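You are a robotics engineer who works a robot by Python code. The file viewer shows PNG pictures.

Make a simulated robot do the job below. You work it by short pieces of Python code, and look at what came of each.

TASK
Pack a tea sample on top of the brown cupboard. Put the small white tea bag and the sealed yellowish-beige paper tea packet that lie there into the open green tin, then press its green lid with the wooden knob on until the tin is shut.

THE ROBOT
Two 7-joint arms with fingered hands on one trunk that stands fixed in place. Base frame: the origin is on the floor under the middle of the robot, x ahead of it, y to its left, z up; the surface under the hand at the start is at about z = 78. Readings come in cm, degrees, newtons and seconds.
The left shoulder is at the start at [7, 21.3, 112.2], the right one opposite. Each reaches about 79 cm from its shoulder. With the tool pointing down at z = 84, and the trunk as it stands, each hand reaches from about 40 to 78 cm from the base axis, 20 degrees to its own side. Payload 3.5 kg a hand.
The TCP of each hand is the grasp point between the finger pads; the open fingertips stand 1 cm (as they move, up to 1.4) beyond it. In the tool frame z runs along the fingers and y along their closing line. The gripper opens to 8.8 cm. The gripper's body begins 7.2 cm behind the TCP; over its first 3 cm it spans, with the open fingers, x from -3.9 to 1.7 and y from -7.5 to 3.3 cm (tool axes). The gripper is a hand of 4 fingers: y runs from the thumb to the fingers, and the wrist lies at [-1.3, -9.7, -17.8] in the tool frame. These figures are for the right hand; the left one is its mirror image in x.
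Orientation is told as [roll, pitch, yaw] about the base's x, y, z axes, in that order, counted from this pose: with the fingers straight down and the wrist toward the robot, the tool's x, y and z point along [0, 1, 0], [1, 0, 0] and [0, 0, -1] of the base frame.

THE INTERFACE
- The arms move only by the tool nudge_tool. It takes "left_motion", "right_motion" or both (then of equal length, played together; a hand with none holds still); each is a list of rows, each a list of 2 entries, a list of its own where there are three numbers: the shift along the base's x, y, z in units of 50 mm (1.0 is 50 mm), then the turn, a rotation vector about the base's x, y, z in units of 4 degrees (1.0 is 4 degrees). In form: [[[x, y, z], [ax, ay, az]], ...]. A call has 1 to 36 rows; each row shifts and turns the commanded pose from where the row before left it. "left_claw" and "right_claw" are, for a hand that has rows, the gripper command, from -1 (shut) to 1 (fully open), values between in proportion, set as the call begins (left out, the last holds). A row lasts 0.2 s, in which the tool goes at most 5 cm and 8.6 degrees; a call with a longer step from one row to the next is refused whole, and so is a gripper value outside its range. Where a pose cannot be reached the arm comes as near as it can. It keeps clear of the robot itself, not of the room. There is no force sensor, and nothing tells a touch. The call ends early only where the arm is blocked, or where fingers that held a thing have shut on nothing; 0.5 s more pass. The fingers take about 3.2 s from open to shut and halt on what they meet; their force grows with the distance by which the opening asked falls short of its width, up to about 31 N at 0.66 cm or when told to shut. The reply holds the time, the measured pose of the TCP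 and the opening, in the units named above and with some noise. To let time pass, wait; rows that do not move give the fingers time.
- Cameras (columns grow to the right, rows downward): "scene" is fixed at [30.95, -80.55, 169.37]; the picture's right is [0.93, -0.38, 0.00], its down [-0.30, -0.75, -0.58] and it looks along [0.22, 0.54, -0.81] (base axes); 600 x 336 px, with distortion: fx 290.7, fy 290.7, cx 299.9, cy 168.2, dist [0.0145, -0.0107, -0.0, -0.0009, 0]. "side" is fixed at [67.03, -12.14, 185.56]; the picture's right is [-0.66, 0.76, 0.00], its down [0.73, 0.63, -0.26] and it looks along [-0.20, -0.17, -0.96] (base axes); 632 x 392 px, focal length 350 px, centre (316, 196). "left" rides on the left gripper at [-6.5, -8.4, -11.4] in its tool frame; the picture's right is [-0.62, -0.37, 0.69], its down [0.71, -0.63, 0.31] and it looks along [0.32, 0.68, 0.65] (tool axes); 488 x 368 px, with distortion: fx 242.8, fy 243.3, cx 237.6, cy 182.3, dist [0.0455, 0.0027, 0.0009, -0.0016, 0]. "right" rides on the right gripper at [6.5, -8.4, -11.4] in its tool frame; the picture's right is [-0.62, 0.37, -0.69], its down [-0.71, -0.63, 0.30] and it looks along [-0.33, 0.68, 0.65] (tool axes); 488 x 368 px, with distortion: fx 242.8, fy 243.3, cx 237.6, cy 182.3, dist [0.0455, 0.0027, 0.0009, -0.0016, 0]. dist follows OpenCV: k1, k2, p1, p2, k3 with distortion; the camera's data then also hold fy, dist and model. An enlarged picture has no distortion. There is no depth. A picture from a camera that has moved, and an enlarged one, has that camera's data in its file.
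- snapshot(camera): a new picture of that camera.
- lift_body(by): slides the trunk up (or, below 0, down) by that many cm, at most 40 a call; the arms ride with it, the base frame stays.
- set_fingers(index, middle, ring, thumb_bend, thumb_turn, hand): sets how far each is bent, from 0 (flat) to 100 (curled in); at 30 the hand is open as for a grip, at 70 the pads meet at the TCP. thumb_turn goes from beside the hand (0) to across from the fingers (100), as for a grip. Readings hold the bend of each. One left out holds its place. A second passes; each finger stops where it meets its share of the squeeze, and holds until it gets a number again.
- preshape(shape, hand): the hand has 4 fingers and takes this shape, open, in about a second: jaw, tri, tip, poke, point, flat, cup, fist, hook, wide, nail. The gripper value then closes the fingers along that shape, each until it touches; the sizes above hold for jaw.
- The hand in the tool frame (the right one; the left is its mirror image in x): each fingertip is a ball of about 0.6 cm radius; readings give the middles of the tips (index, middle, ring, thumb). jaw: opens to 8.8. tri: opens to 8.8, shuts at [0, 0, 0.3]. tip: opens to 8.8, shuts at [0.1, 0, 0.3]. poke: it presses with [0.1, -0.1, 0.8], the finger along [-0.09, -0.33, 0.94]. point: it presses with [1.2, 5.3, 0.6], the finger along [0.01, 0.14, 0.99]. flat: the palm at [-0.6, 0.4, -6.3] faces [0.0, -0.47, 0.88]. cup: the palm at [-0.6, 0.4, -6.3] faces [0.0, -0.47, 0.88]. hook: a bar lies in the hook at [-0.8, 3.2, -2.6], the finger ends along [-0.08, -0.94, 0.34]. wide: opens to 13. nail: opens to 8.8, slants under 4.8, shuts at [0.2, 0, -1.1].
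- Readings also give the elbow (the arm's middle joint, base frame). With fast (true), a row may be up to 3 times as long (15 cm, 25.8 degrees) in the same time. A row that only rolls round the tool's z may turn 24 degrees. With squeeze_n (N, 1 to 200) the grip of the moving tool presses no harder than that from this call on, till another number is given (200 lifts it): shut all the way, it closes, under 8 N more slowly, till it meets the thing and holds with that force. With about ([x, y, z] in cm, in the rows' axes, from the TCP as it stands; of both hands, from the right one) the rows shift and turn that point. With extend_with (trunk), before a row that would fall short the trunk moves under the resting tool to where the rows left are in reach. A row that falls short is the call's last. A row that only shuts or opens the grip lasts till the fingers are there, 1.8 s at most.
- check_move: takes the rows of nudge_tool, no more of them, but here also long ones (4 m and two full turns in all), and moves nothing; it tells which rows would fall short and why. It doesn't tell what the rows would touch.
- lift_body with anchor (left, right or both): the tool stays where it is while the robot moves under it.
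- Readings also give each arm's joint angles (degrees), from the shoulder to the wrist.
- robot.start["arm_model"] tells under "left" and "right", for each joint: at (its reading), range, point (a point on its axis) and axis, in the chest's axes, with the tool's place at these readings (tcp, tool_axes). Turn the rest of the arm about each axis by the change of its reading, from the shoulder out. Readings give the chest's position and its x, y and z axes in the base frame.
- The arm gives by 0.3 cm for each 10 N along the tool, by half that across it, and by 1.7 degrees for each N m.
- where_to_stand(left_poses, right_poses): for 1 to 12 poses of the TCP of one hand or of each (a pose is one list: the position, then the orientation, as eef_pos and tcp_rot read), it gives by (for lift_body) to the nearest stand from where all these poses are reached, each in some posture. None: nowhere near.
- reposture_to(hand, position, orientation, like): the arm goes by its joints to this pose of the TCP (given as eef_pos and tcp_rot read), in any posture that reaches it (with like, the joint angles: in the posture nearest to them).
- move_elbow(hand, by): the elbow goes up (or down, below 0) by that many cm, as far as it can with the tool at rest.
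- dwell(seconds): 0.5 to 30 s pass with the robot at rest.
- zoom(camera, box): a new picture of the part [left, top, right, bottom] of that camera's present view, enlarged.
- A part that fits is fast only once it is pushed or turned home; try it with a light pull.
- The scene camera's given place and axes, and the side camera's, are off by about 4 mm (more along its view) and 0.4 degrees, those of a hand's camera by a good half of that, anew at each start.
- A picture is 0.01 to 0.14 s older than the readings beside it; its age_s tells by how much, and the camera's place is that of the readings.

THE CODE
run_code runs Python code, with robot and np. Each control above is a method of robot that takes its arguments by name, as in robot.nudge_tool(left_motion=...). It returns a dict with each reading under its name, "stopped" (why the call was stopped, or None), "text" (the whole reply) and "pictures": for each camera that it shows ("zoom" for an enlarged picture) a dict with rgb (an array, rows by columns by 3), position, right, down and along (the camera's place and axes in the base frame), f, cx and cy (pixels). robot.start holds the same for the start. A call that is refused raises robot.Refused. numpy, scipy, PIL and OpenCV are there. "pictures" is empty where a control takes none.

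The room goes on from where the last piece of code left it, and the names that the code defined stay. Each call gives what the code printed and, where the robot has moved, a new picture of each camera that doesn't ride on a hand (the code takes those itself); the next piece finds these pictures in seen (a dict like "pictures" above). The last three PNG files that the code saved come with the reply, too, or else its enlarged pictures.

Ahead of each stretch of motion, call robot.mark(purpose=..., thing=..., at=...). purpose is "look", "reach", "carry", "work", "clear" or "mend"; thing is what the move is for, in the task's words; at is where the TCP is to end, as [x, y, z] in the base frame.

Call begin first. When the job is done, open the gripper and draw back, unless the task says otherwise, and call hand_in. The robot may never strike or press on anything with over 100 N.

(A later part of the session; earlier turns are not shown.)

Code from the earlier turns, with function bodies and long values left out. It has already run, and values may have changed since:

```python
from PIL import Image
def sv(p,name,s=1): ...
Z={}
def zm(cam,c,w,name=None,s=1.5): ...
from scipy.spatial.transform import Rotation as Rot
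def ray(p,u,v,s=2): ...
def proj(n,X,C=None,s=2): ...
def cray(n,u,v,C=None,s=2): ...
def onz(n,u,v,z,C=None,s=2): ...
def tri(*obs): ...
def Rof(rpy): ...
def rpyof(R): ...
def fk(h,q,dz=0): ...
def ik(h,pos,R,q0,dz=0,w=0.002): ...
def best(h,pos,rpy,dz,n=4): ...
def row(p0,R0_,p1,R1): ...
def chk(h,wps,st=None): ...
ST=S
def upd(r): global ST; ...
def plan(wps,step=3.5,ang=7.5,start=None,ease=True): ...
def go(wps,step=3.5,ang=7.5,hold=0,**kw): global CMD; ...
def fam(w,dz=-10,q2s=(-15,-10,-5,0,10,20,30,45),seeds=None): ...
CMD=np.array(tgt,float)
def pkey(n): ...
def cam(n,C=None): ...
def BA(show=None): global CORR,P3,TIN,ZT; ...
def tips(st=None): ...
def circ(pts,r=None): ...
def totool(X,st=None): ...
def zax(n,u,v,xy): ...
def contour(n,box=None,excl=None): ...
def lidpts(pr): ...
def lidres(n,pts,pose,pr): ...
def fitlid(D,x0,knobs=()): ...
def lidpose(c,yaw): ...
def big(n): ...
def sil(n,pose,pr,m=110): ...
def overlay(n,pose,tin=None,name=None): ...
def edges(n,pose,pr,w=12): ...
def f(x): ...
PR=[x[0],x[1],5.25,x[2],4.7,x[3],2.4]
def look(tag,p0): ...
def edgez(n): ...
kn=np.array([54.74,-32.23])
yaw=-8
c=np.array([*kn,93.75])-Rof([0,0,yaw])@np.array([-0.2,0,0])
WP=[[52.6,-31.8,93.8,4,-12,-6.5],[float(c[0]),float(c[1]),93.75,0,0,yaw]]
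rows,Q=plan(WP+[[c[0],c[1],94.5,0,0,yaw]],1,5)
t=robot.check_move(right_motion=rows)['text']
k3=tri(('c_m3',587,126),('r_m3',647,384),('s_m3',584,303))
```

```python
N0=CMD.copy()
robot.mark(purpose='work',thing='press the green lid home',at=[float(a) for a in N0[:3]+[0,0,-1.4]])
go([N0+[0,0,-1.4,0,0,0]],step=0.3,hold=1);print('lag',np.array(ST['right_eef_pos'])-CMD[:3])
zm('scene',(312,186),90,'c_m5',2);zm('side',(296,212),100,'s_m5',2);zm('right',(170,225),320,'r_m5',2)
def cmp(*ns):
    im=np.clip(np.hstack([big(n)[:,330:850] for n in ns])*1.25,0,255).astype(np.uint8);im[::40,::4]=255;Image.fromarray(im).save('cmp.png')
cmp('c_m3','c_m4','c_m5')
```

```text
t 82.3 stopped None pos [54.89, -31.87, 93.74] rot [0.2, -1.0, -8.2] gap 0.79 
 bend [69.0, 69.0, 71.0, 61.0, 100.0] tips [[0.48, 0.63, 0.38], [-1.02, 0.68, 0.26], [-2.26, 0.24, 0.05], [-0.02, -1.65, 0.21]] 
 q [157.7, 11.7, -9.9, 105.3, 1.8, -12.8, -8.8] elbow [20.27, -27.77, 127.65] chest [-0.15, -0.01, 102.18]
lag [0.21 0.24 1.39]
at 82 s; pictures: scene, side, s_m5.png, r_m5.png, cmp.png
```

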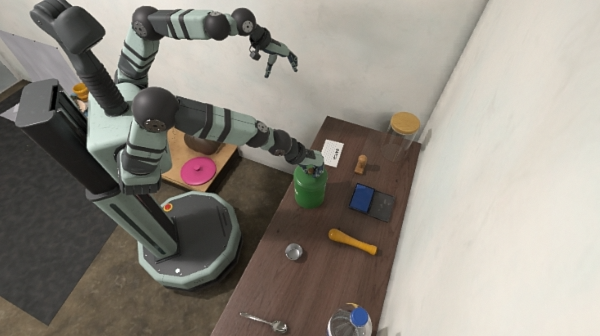

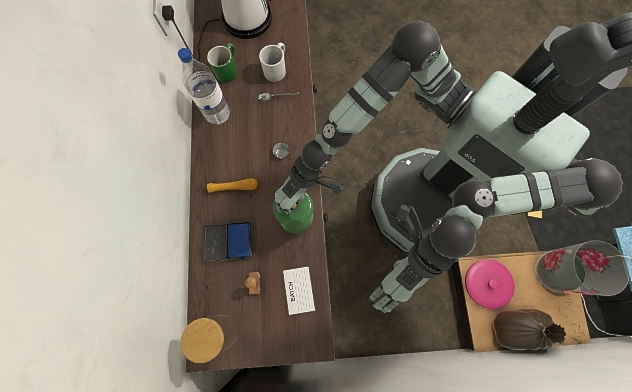

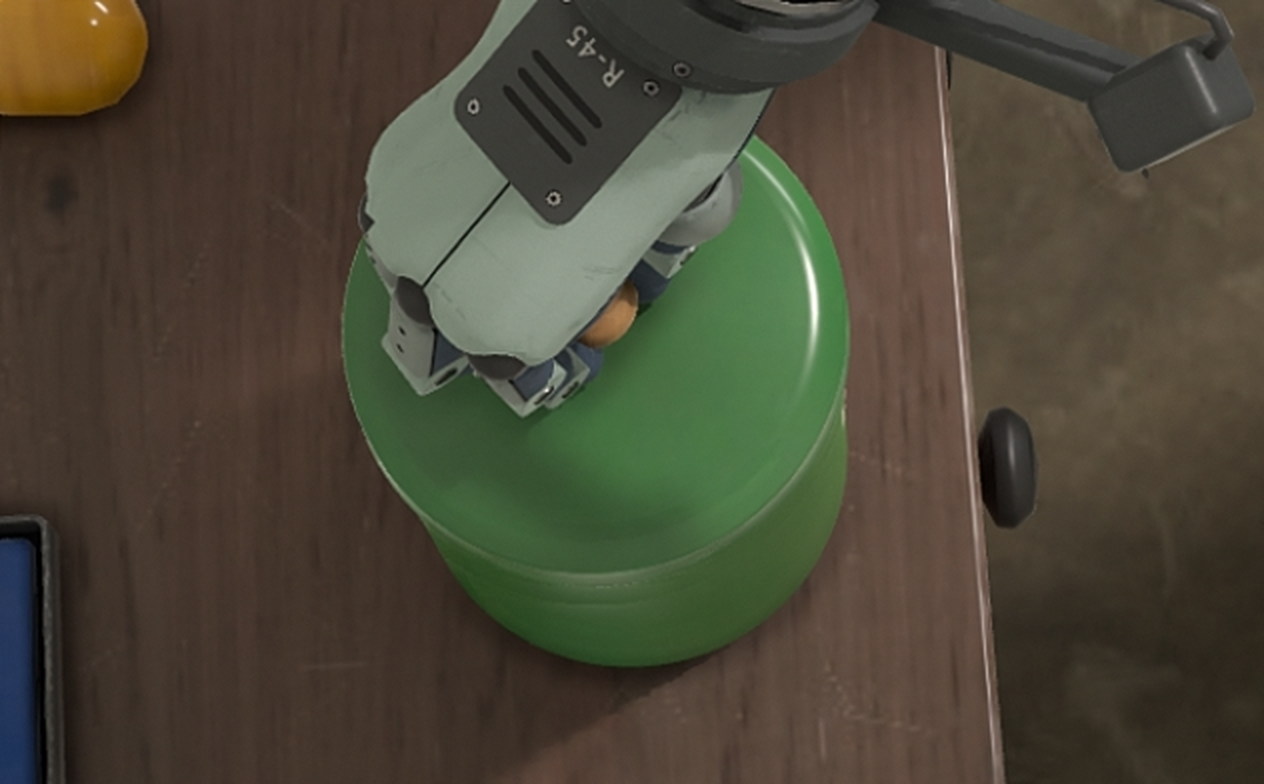

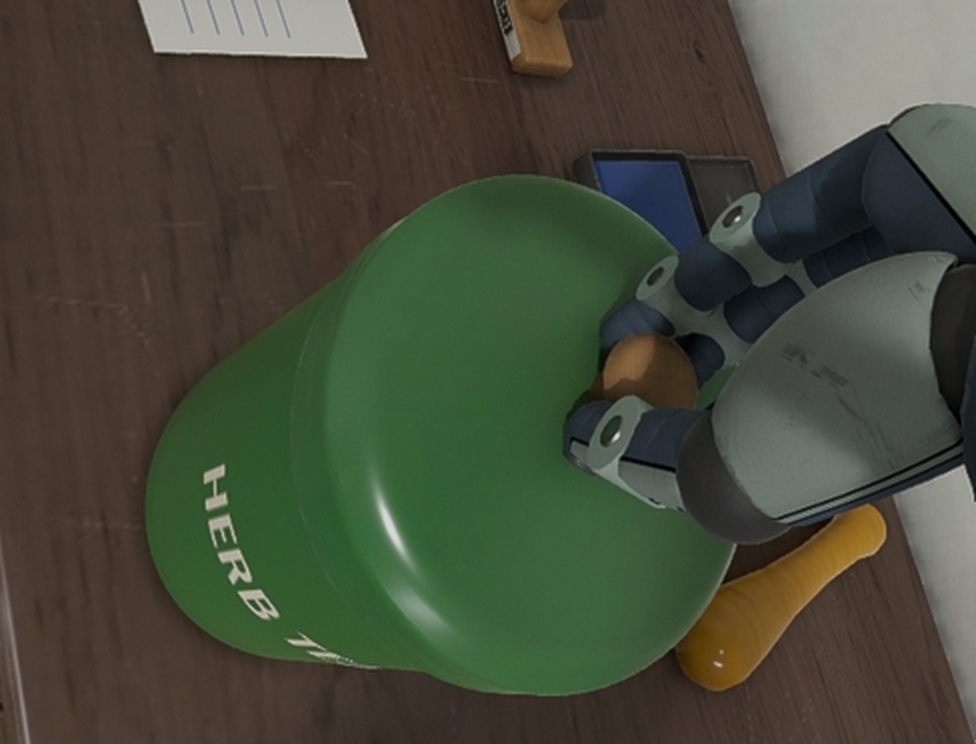

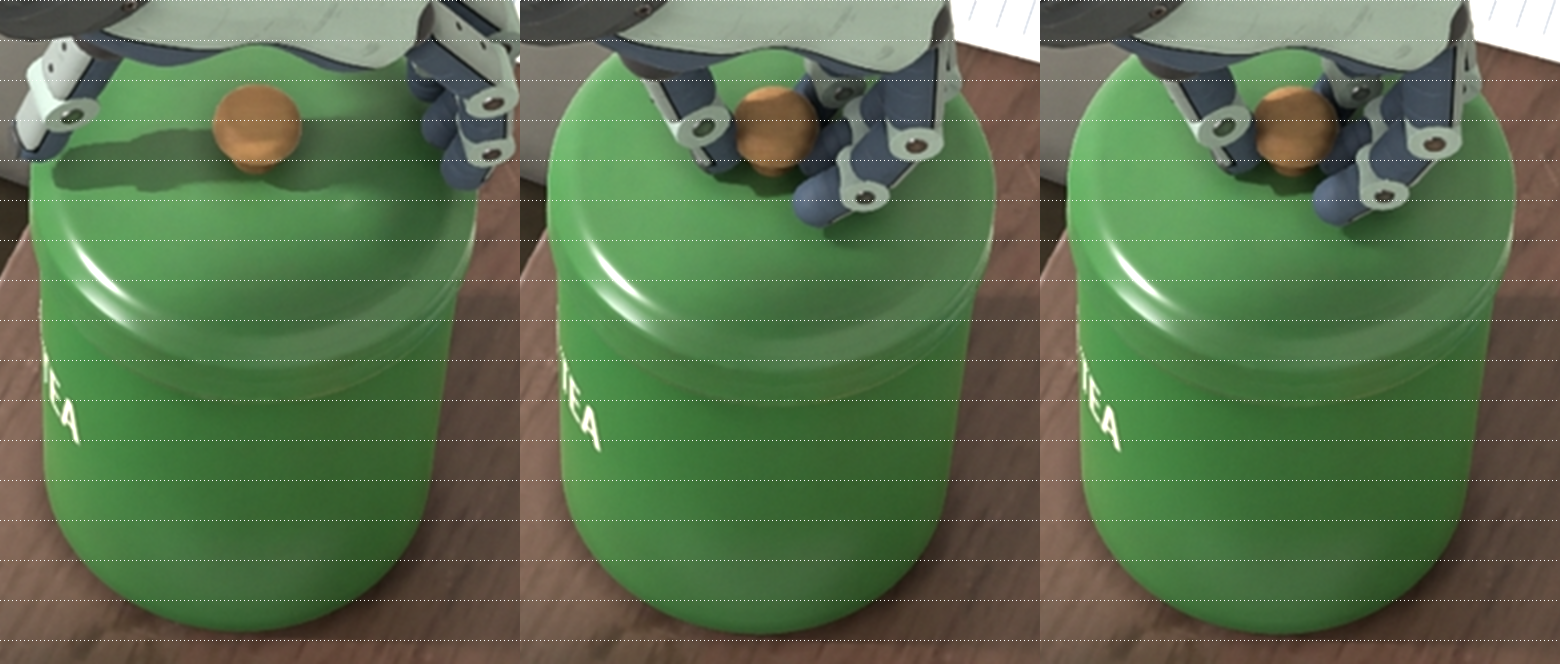

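```python
robot.mark(purpose='work',thing='check the green lid with a light pull',at=[float(a) for a in N0[:3]+[0,0,0.55]])
go([N0+[0,0,0.55,0,0,0]],step=0.35);print('lag',np.array(ST['right_eef_pos'])-CMD[:3])
zm('scene',(312,186),90,'c_m6',2);zm('side',(296,212),100,'s_m6',2);zm('right',(170,225),320,'r_m6',2)
cmp('c_m4','c_m6')
```

```text
t 84.2 stopped None pos [54.85, -32.15, 94.38] rot [0.2, -0.2, -8.1] gap 0.79 
 bend [68.0, 69.0, 71.0, 61.0, 100.0] tips [[0.48, 0.63, 0.38], [-1.02, 0.68, 0.26], [-2.26, 0.24, 0.05], [0.1, -1.53, 0.17]] 
 q [159.0, 11.2, -10.0, 105.1, 2.1, -15.0, -8.8] elbow [19.95, -27.55, 127.76] chest [0.15, -0.11, 102.05]
lag [ 0.17 -0.04  0.08]
at 84 s; pictures: scene, side, s_m6.png, r_m6.png, cmp.png
```

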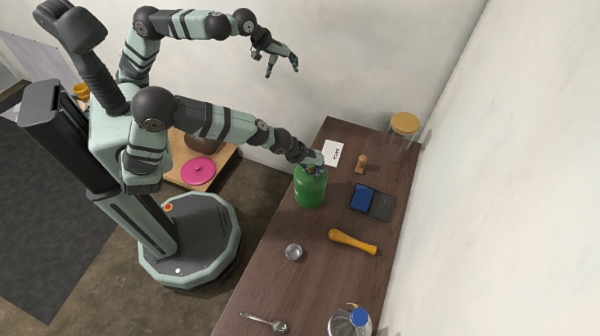

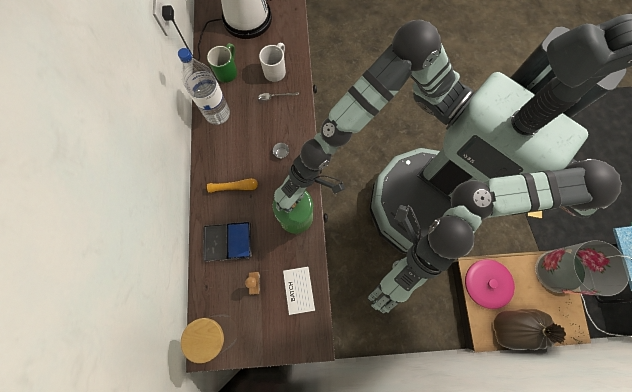

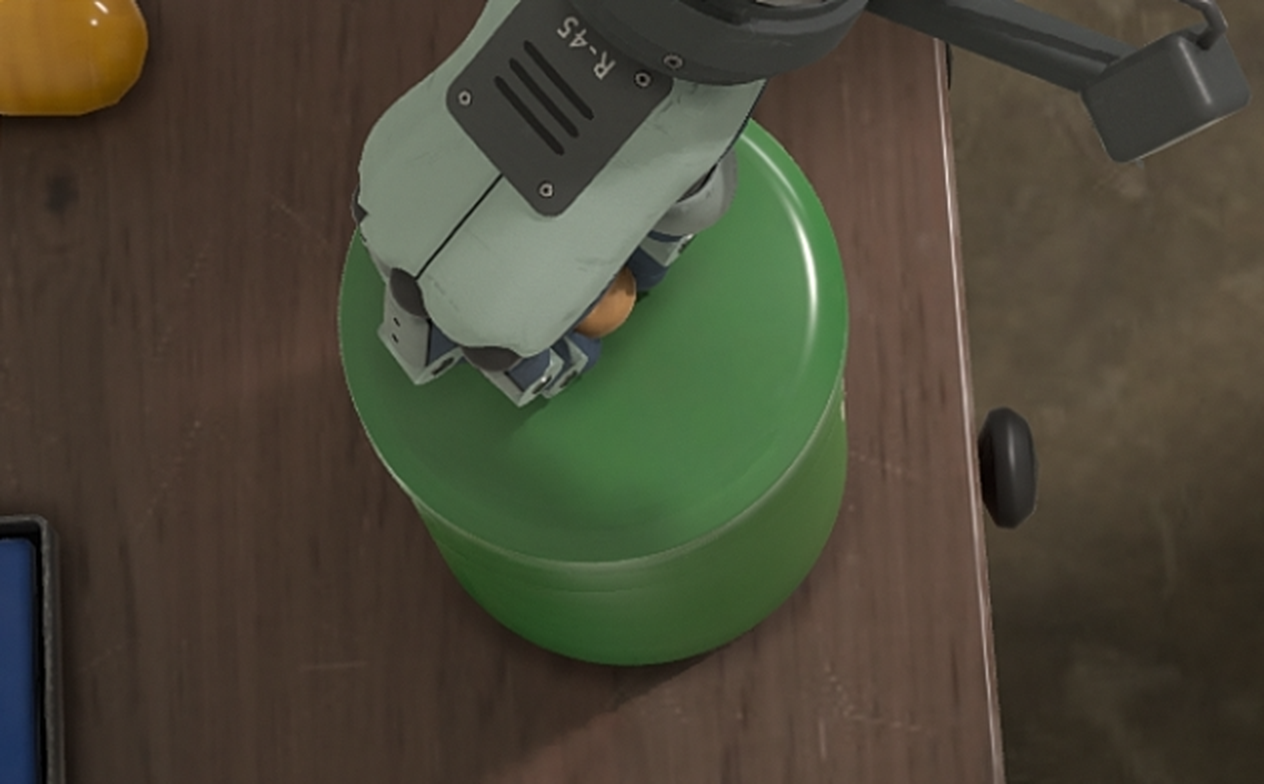

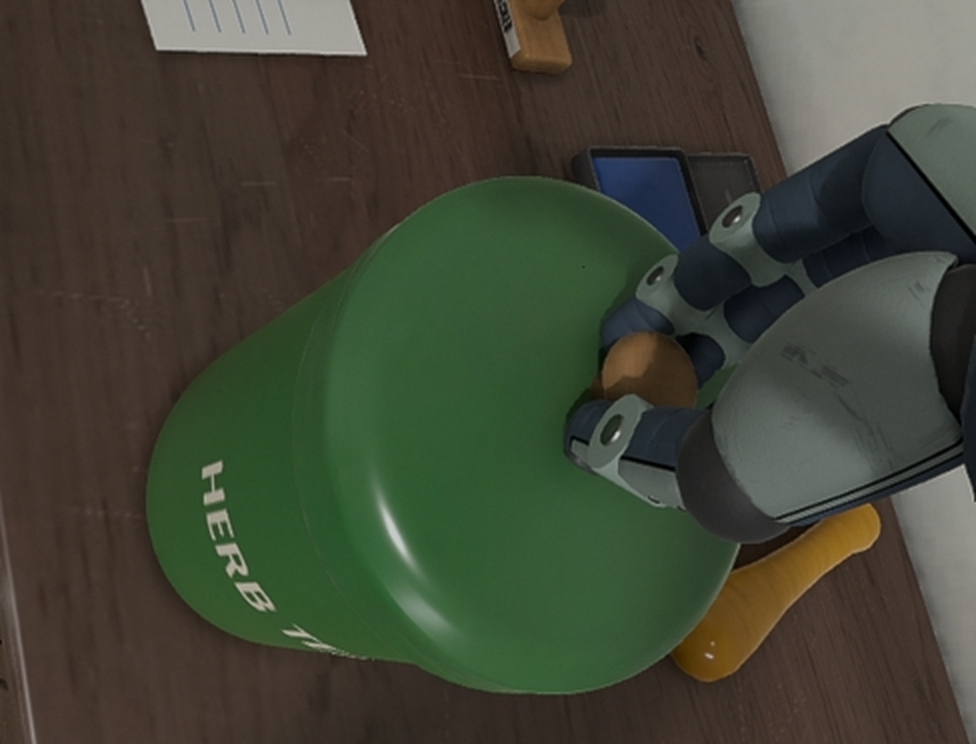

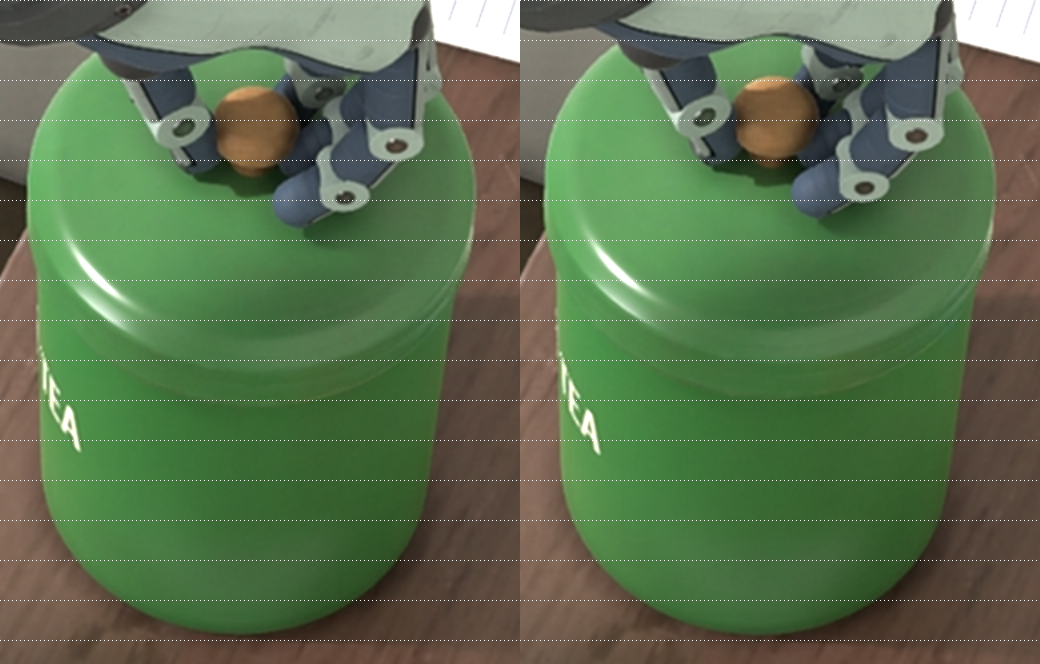

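```python
robot.mark(purpose='mend',thing='lift the green lid clear to press it on again',at=[float(a) for a in N0[:3]+[0,0,2.8]])
go([N0+[0,0,1.3,0,0,0]],step=0.4)
zm('scene',(312,186),90,'c_m7',2)
def basey(n):
    im=big(n);g=(im[560:660,560:580,1]-im[560:660,560:580,0]).mean(1);return 560+int((-np.gradient(g)).argmax())
print([basey(n) for n in('c_m4','c_m6','c_m7')])
if abs(basey('c_m7')-basey('c_m4'))<=3:
    go([N0+[0,0,2.8,0,0,0]],step=0.7)
zm('scene',(312,180),90,'c_m8',2);zm('side',(296,212),100,'s_m8',2);zm('right',(170,225),320,'r_m8',2)
```

```text
t 84.8 stopped None pos [54.87, -32.07, 95.13] rot [0.2, -0.2, -8.1] gap 0.79 
 bend [68.0, 69.0, 71.0, 61.0, 100.0] tips [[0.48, 0.63, 0.38], [-1.02, 0.68, 0.26], [-2.26, 0.24, 0.05], [0.1, -1.53, 0.17]] 
 q [159.7, 11.0, -10.0, 104.6, 2.2, -16.2, -8.8] elbow [19.89, -27.45, 128.21] chest [0.15, -0.11, 102.05]
[633, 634, 634]
t 86.1 stopped None pos [54.74, -32.07, 96.65] rot [0.1, -0.2, -8.1] gap 0.79 
 bend [68.0, 69.0, 71.0, 61.0, 100.0] tips [[0.48, 0.63, 0.38], [-1.02, 0.68, 0.26], [-2.26, 0.24, 0.05], [-0.08, -1.51, 0.22]] 
 q [161.2, 10.5, -10.0, 103.7, 2.4, -18.7, -8.6] elbow [18.76, -27.22, 128.45] chest [0.14, -0.12, 102.05]
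at 86 s; pictures: scene, side, c_m8.png, s_m8.png, r_m8.png
```

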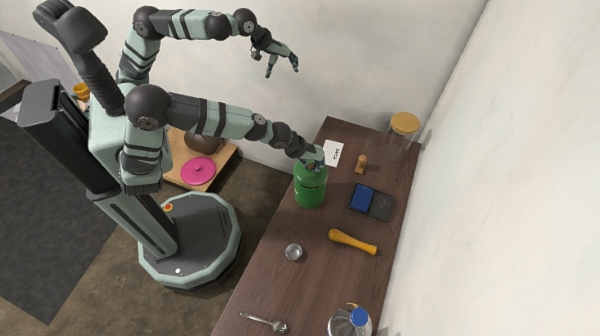

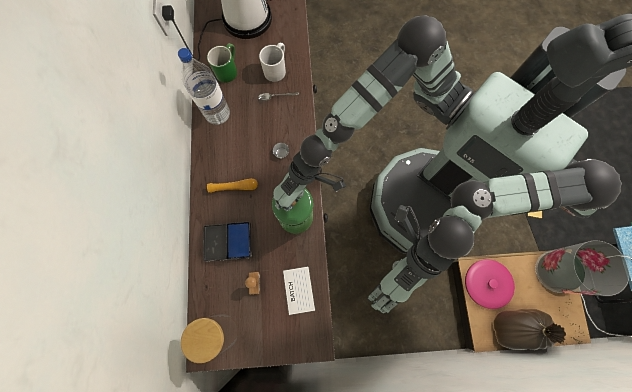

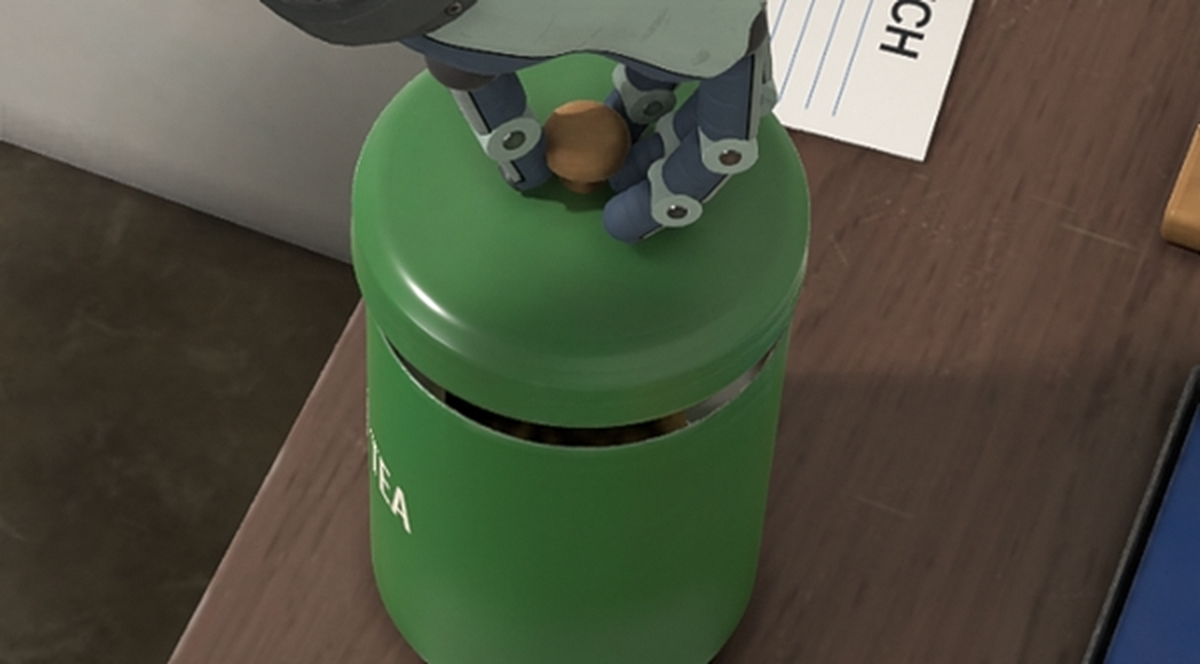

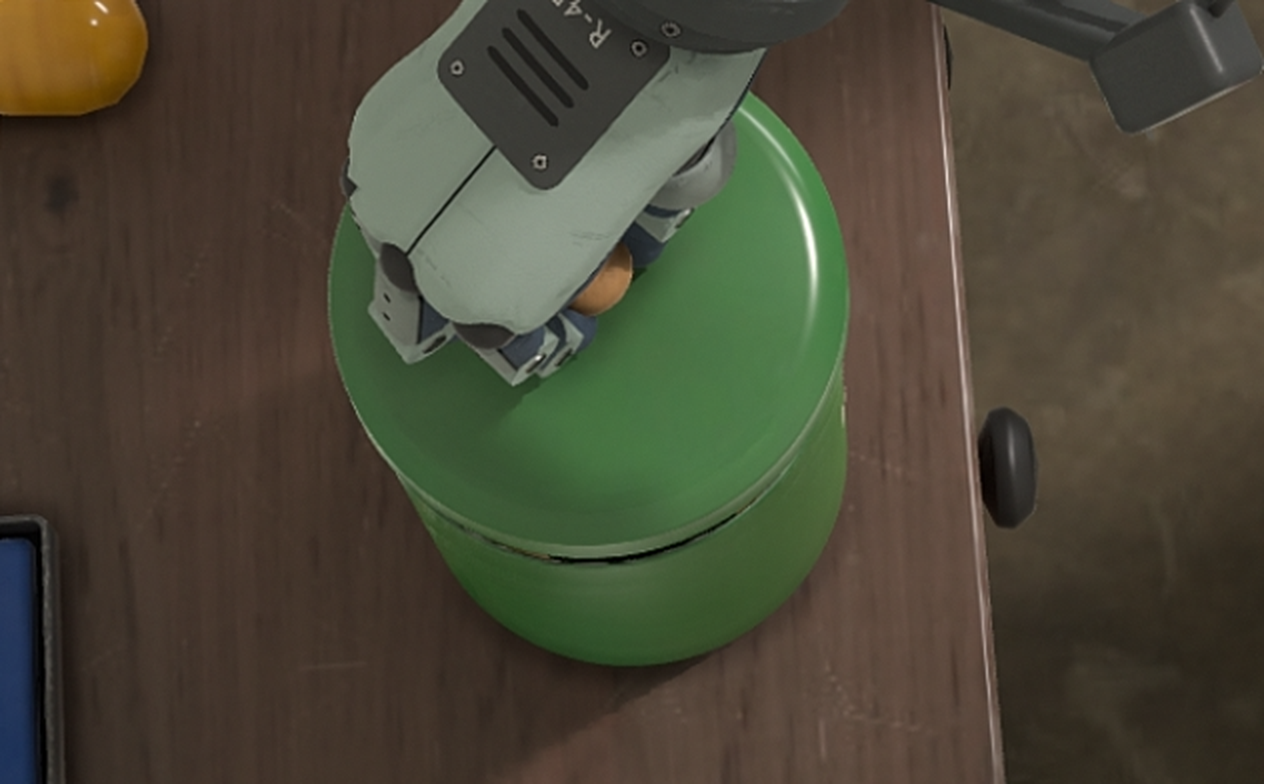

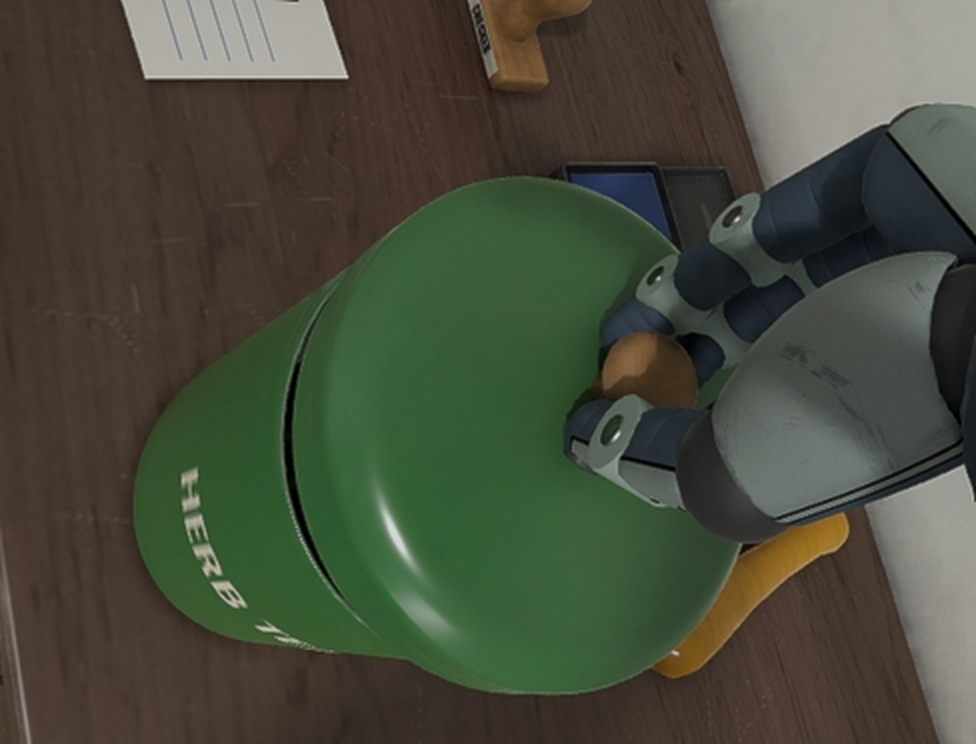

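```python
p0=np.array([54.6,-32.25,93.1,0,0])
for it in range(2):
    E={k:edges(k,p0,PR,11 if it==0 else 7) for k in('r_m8','c_m8','s_m8')}
    E['s_m8']=np.vstack([E['s_m8'],[(590,559),(640,553),(700,534),(740,509),(520,549)]])
    p0,nrm=fitlid({k:E[k] for k in('c_m8','s_m8')},p0)
for ks in(['r_m8'],['c_m8']): fitlid({k:E[k] for k in ks},p0)
print('rim',circ([onz('c_m8',*uv,TIN[2]) for uv in[(400,363),(450,412),(520,441),(590,448),(660,437),(730,402),(775,352)]]+[onz('s_m8',*uv,TIN[2]) for uv in[(595,565),(680,549),(520,554)]],5.21))
print('base',circ([onz('c_m6',*uv,ZT) for uv in[(570,634)]]+[onz('s_m8',*uv,ZT) for uv in[(633,666),(847,450)]],5.21))
print('knob',tri(('c_m8',586,141),('s_m8',579,263)))
zm('scene',(312,180),45,'c_m9',2);zm('right',(120,250),150,'r_m9',2)
sv(Z['c_m7'],'c_m7b.png',2)
```

```text
lid [ 54.5  -32.3   92.95  -1.1    1.79] res 0.017 0.42 tool [-0.27 -0.22  3.7 ] [0.025, 0.032, -0.999]
lid [ 54.49 -32.3   92.95  -1.18   1.81] res 0.015 0.16 tool [-0.27 -0.22  3.7 ] [0.027, 0.032, -0.999]
lid [ 54.51 -32.22  93.16  -2.18   1.2 ] res 0.011 0.18 tool [-0.19 -0.22  3.49] [0.042, 0.019, -0.999]
lid [ 54.42 -32.41  93.1   -1.84   1.35] res 0.007 0.17 tool [-0.38 -0.28  3.55] [0.037, 0.022, -0.999]
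rim (array([ 54.64, -32.21,   5.2 ]), np.float64(0.07531822659898157))
base (array([ 54.66, -32.17,   5.2 ]), np.float64(0.03347474073658052))
knob (array([ 54.56, -32.24,  96.83]), array([0.01, 0.01]))
at 86 s; pictures: c_m9.png, r_m9.png, c_m7b.png
```

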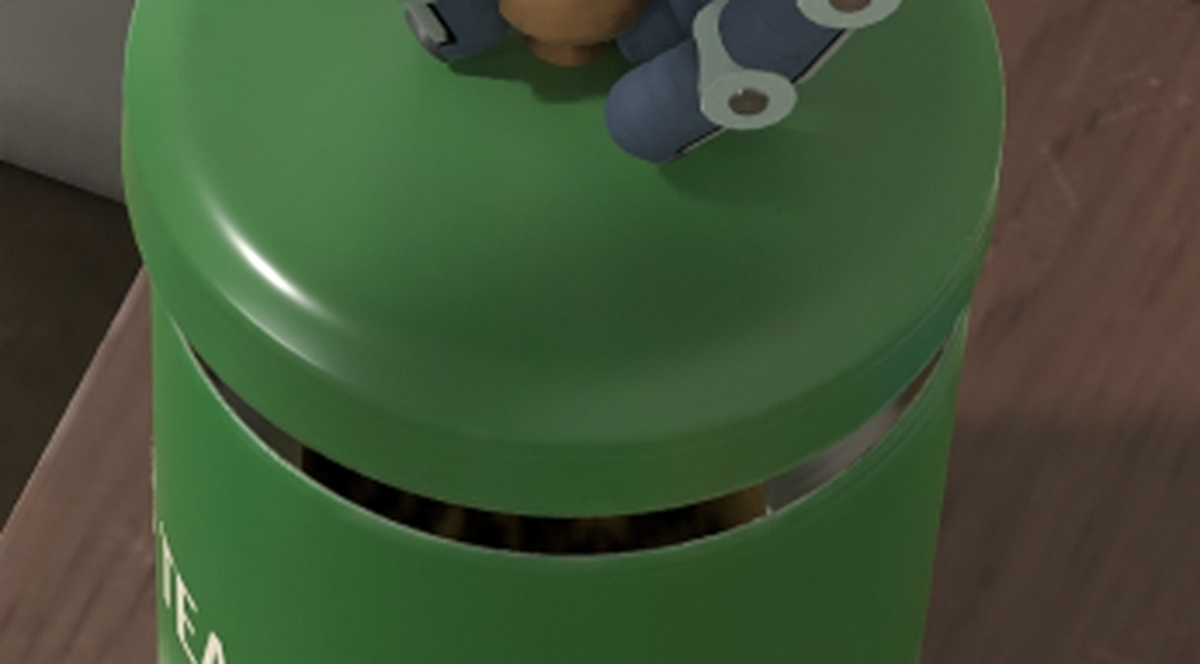

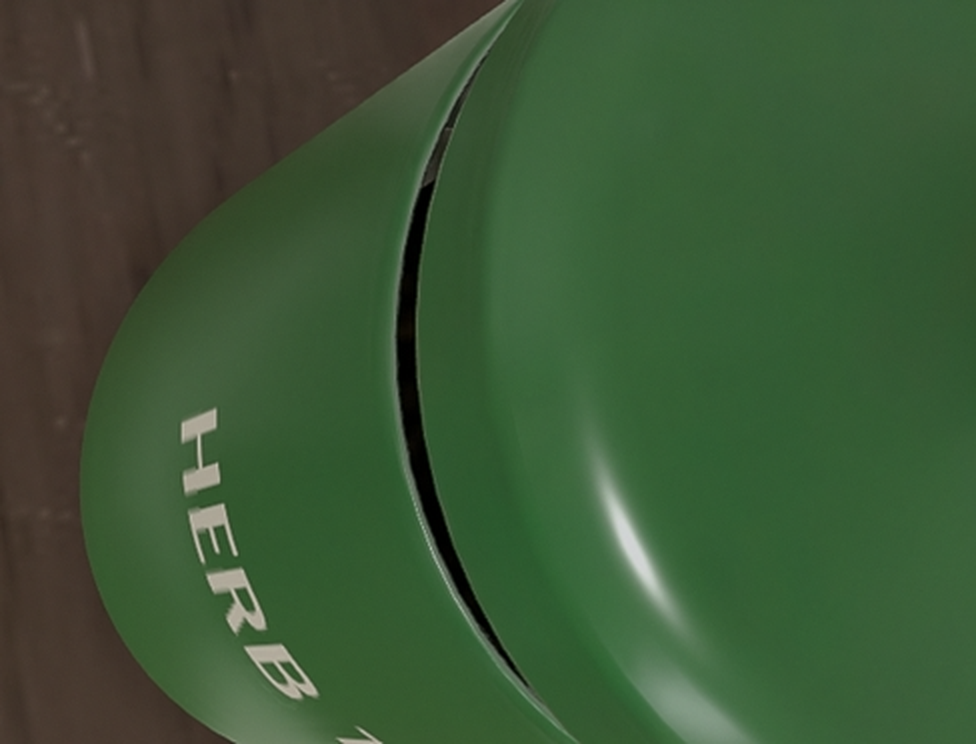

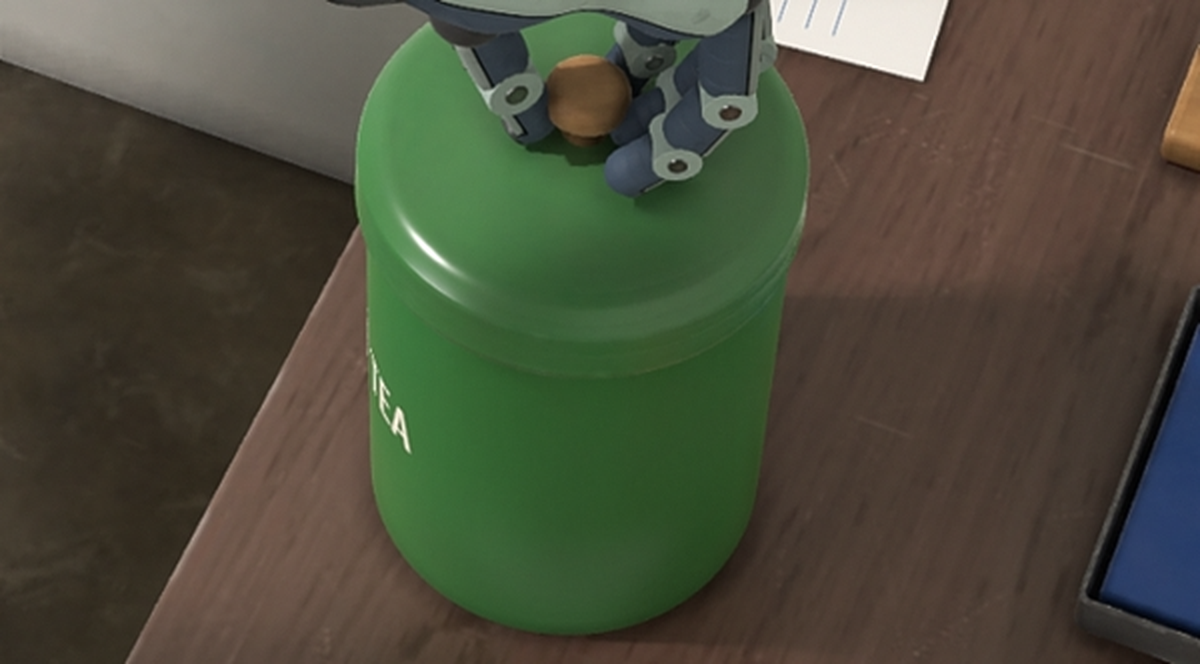

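```python
rp=rpyof(Rot.from_rotvec(np.radians([1.6,-1.4,0])).as_matrix()@Rof(N0[3:]))
N1=np.array([N0[0]+0.04,N0[1],N0[2],*rp])
robot.mark(purpose='work',thing='press the green lid home',at=[float(a) for a in N1[:3]])
go([N1+[0,0,1.8,0,0,0]],step=0.5,ang=1.2)
zm('scene',(312,186),90,'c_n0',2);zm('side',(296,212),100,'s_n0',2);zm('right',(170,225),320,'r_n0',2)
p0=np.array([54.64,-32.2,92.0,0,0])
E={k:edges(k,p0,PR,9) for k in('r_n0','c_n0','s_n0')}
for ks in(['r_n0'],['c_n0'],['c_n0','s_n0']): pn,nrm=fitlid({k:E[k] for k in ks},p0)
if np.hypot(*(pn[:2]-[54.65,-32.19]))<0.15:
    go([N1+[0,0,0.3,0,0,0]],step=0.3);print('lag',np.array(ST['right_eef_pos'])-CMD[:3])
    zm('scene',(312,186),90,'c_n1',2)
    go([N1+[-0.15,-0.15,-1.7,0,0.9,0]],step=0.25,hold=3);print('lag',np.array(ST['right_eef_pos'])-CMD[:3])
    zm('scene',(312,186),90,'c_n2',2);zm('side',(296,212),100,'s_n2',2);zm('right',(170,225),320,'r_n2',2)
    cmp('c_m5','c_n1','c_n2')
```

```text
t 87.1 stopped None pos [54.73, -31.82, 95.7] rot [1.7, -0.9, -8.1] gap 0.79 
 bend [68.0, 69.0, 71.0, 61.0, 100.0] tips [[0.48, 0.63, 0.38], [-1.02, 0.68, 0.26], [-2.26, 0.24, 0.05], [-0.08, -1.51, 0.22]] 
 q [160.7, 12.1, -10.2, 104.8, 1.5, -16.2, -8.7] elbow [19.18, -27.99, 127.91] chest [0.15, -0.13, 102.05]
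lid [ 54.71 -32.17  92.18  -1.14  -0.61] res 0.012 0.29 tool [-0.46 -0.03  3.51] [0.048, 0.002, -0.999]
lid [ 54.6  -32.33  92.26   6.93  -3.8 ] res 0.016 0.14 tool [-0.63 -0.11  3.42] [-0.099, -0.033, -0.995]
lid [ 54.69 -32.19  92.08   5.42  -2.72] res 0.021 0.24 tool [-0.48 -0.05  3.61] [-0.071, -0.018, -0.997]
t 88.6 stopped None pos [54.8, -32.14, 94.06] rot [1.7, -0.9, -8.1] gap 0.79 
 bend [68.0, 69.0, 71.0, 61.0, 100.0] tips [[0.48, 0.63, 0.38], [-1.02, 0.68, 0.26], [-2.26, 0.24, 0.05], [-0.08, -1.51, 0.22]] 
 q [159.3, 12.6, -10.2, 106.0, 1.2, -13.5, -8.9] elbow [19.77, -28.12, 127.85] chest [0.15, -0.12, 102.05]
lag [ 0.08 -0.03  0.01]
t 91.3 stopped None pos [54.89, -32.02, 93.74] rot [2.0, -1.2, -7.8] gap 0.78 
 bend [68.0, 69.0, 71.0, 61.0, 100.0] tips [[0.48, 0.63, 0.38], [-1.02, 0.68, 0.26], [-2.26, 0.24, 0.05], [0.02, -1.55, 0.14]] 
 q [157.8, 13.2, -10.3, 105.3, 0.6, -12.6, -9.4] elbow [20.43, -28.28, 127.64] chest [-0.12, 0.02, 102.23]
lag [0.32 0.24 1.69]
at 91 s; pictures: scene, side, s_n2.png, r_n2.png, cmp.png
```

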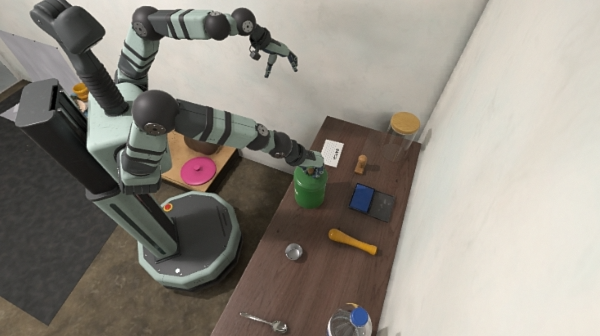

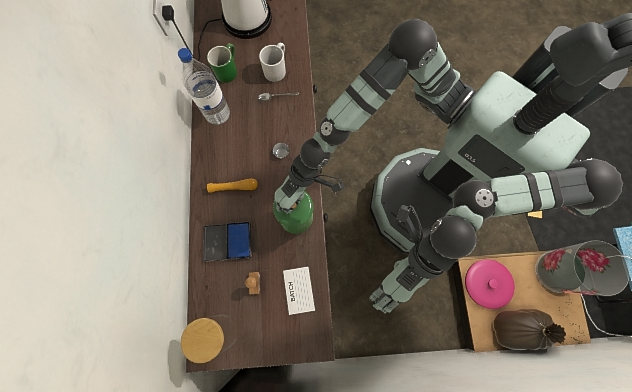

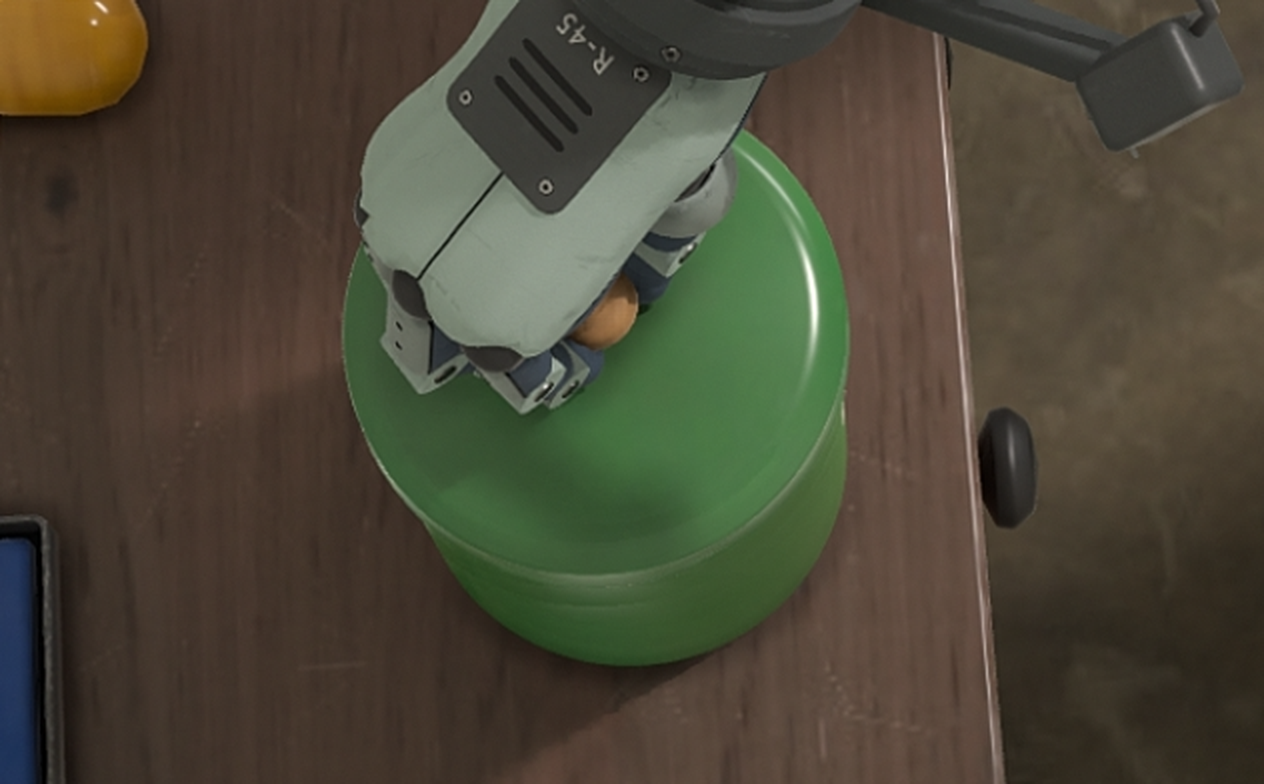

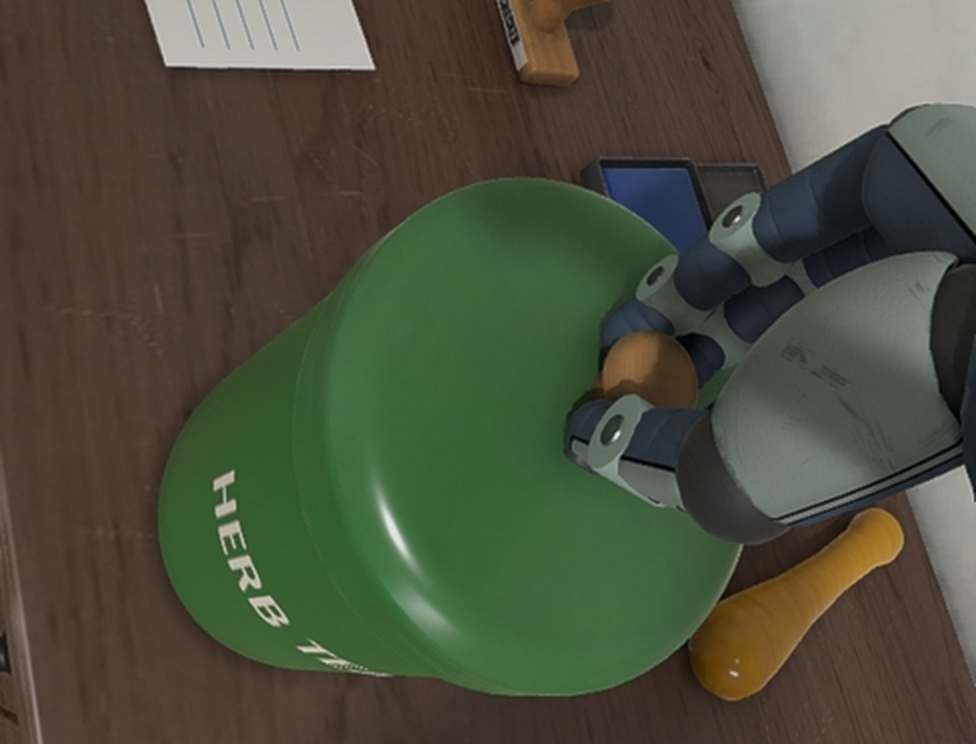

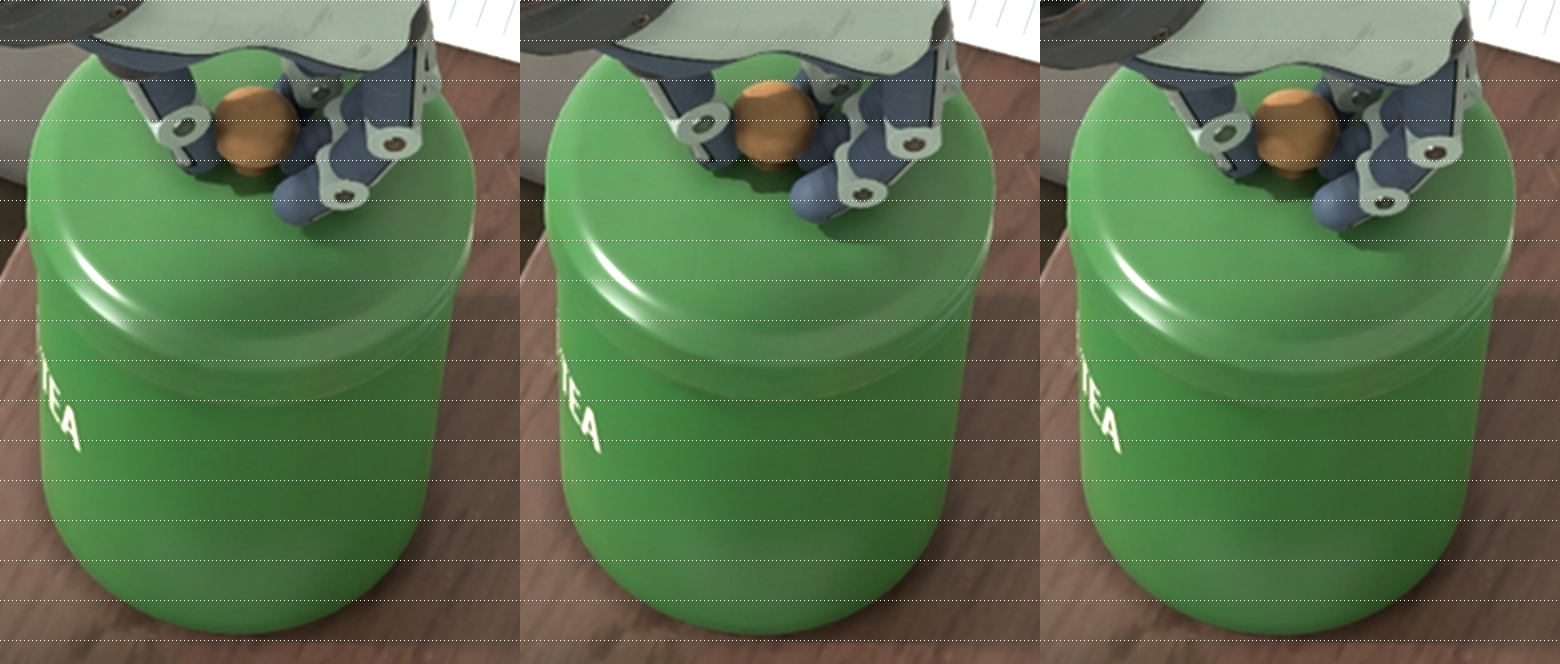

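```python
robot.mark(purpose='work',thing='check the green lid with a light pull',at=[float(a) for a in N1[:3]+[0,0,0.45]])
go([N1+[0,0,-0.1,0,0,0],N1+[0,0,0.45,0,0,0]],step=0.25);print('lag',np.array(ST['right_eef_pos'])-CMD[:3])
zm('scene',(312,186),90,'c_n3',2);zm('side',(296,212),100,'s_n3',2);zm('right',(170,225),320,'r_n3',2)
cmp('c_n2','c_n3');print([basey(n) for n in('c_n2','c_n3')])
```

```text
t 93.5 stopped None pos [54.81, -32.02, 94.24] rot [1.6, -1.1, -8.2] gap 0.77 
 bend [68.0, 69.0, 71.0, 61.0, 100.0] tips [[0.48, 0.63, 0.38], [-1.02, 0.68, 0.26], [-2.26, 0.24, 0.05], [-0.11, -1.53, 0.23]] 
 q [159.5, 12.5, -10.3, 106.0, 1.3, -13.4, -8.8] elbow [19.75, -28.27, 127.99] chest [0.32, -0.24, 102.12]
lag [0.09 0.09 0.04]
[634, 637]
at 94 s; pictures: scene, side, s_n3.png, r_n3.png, cmp.png
```

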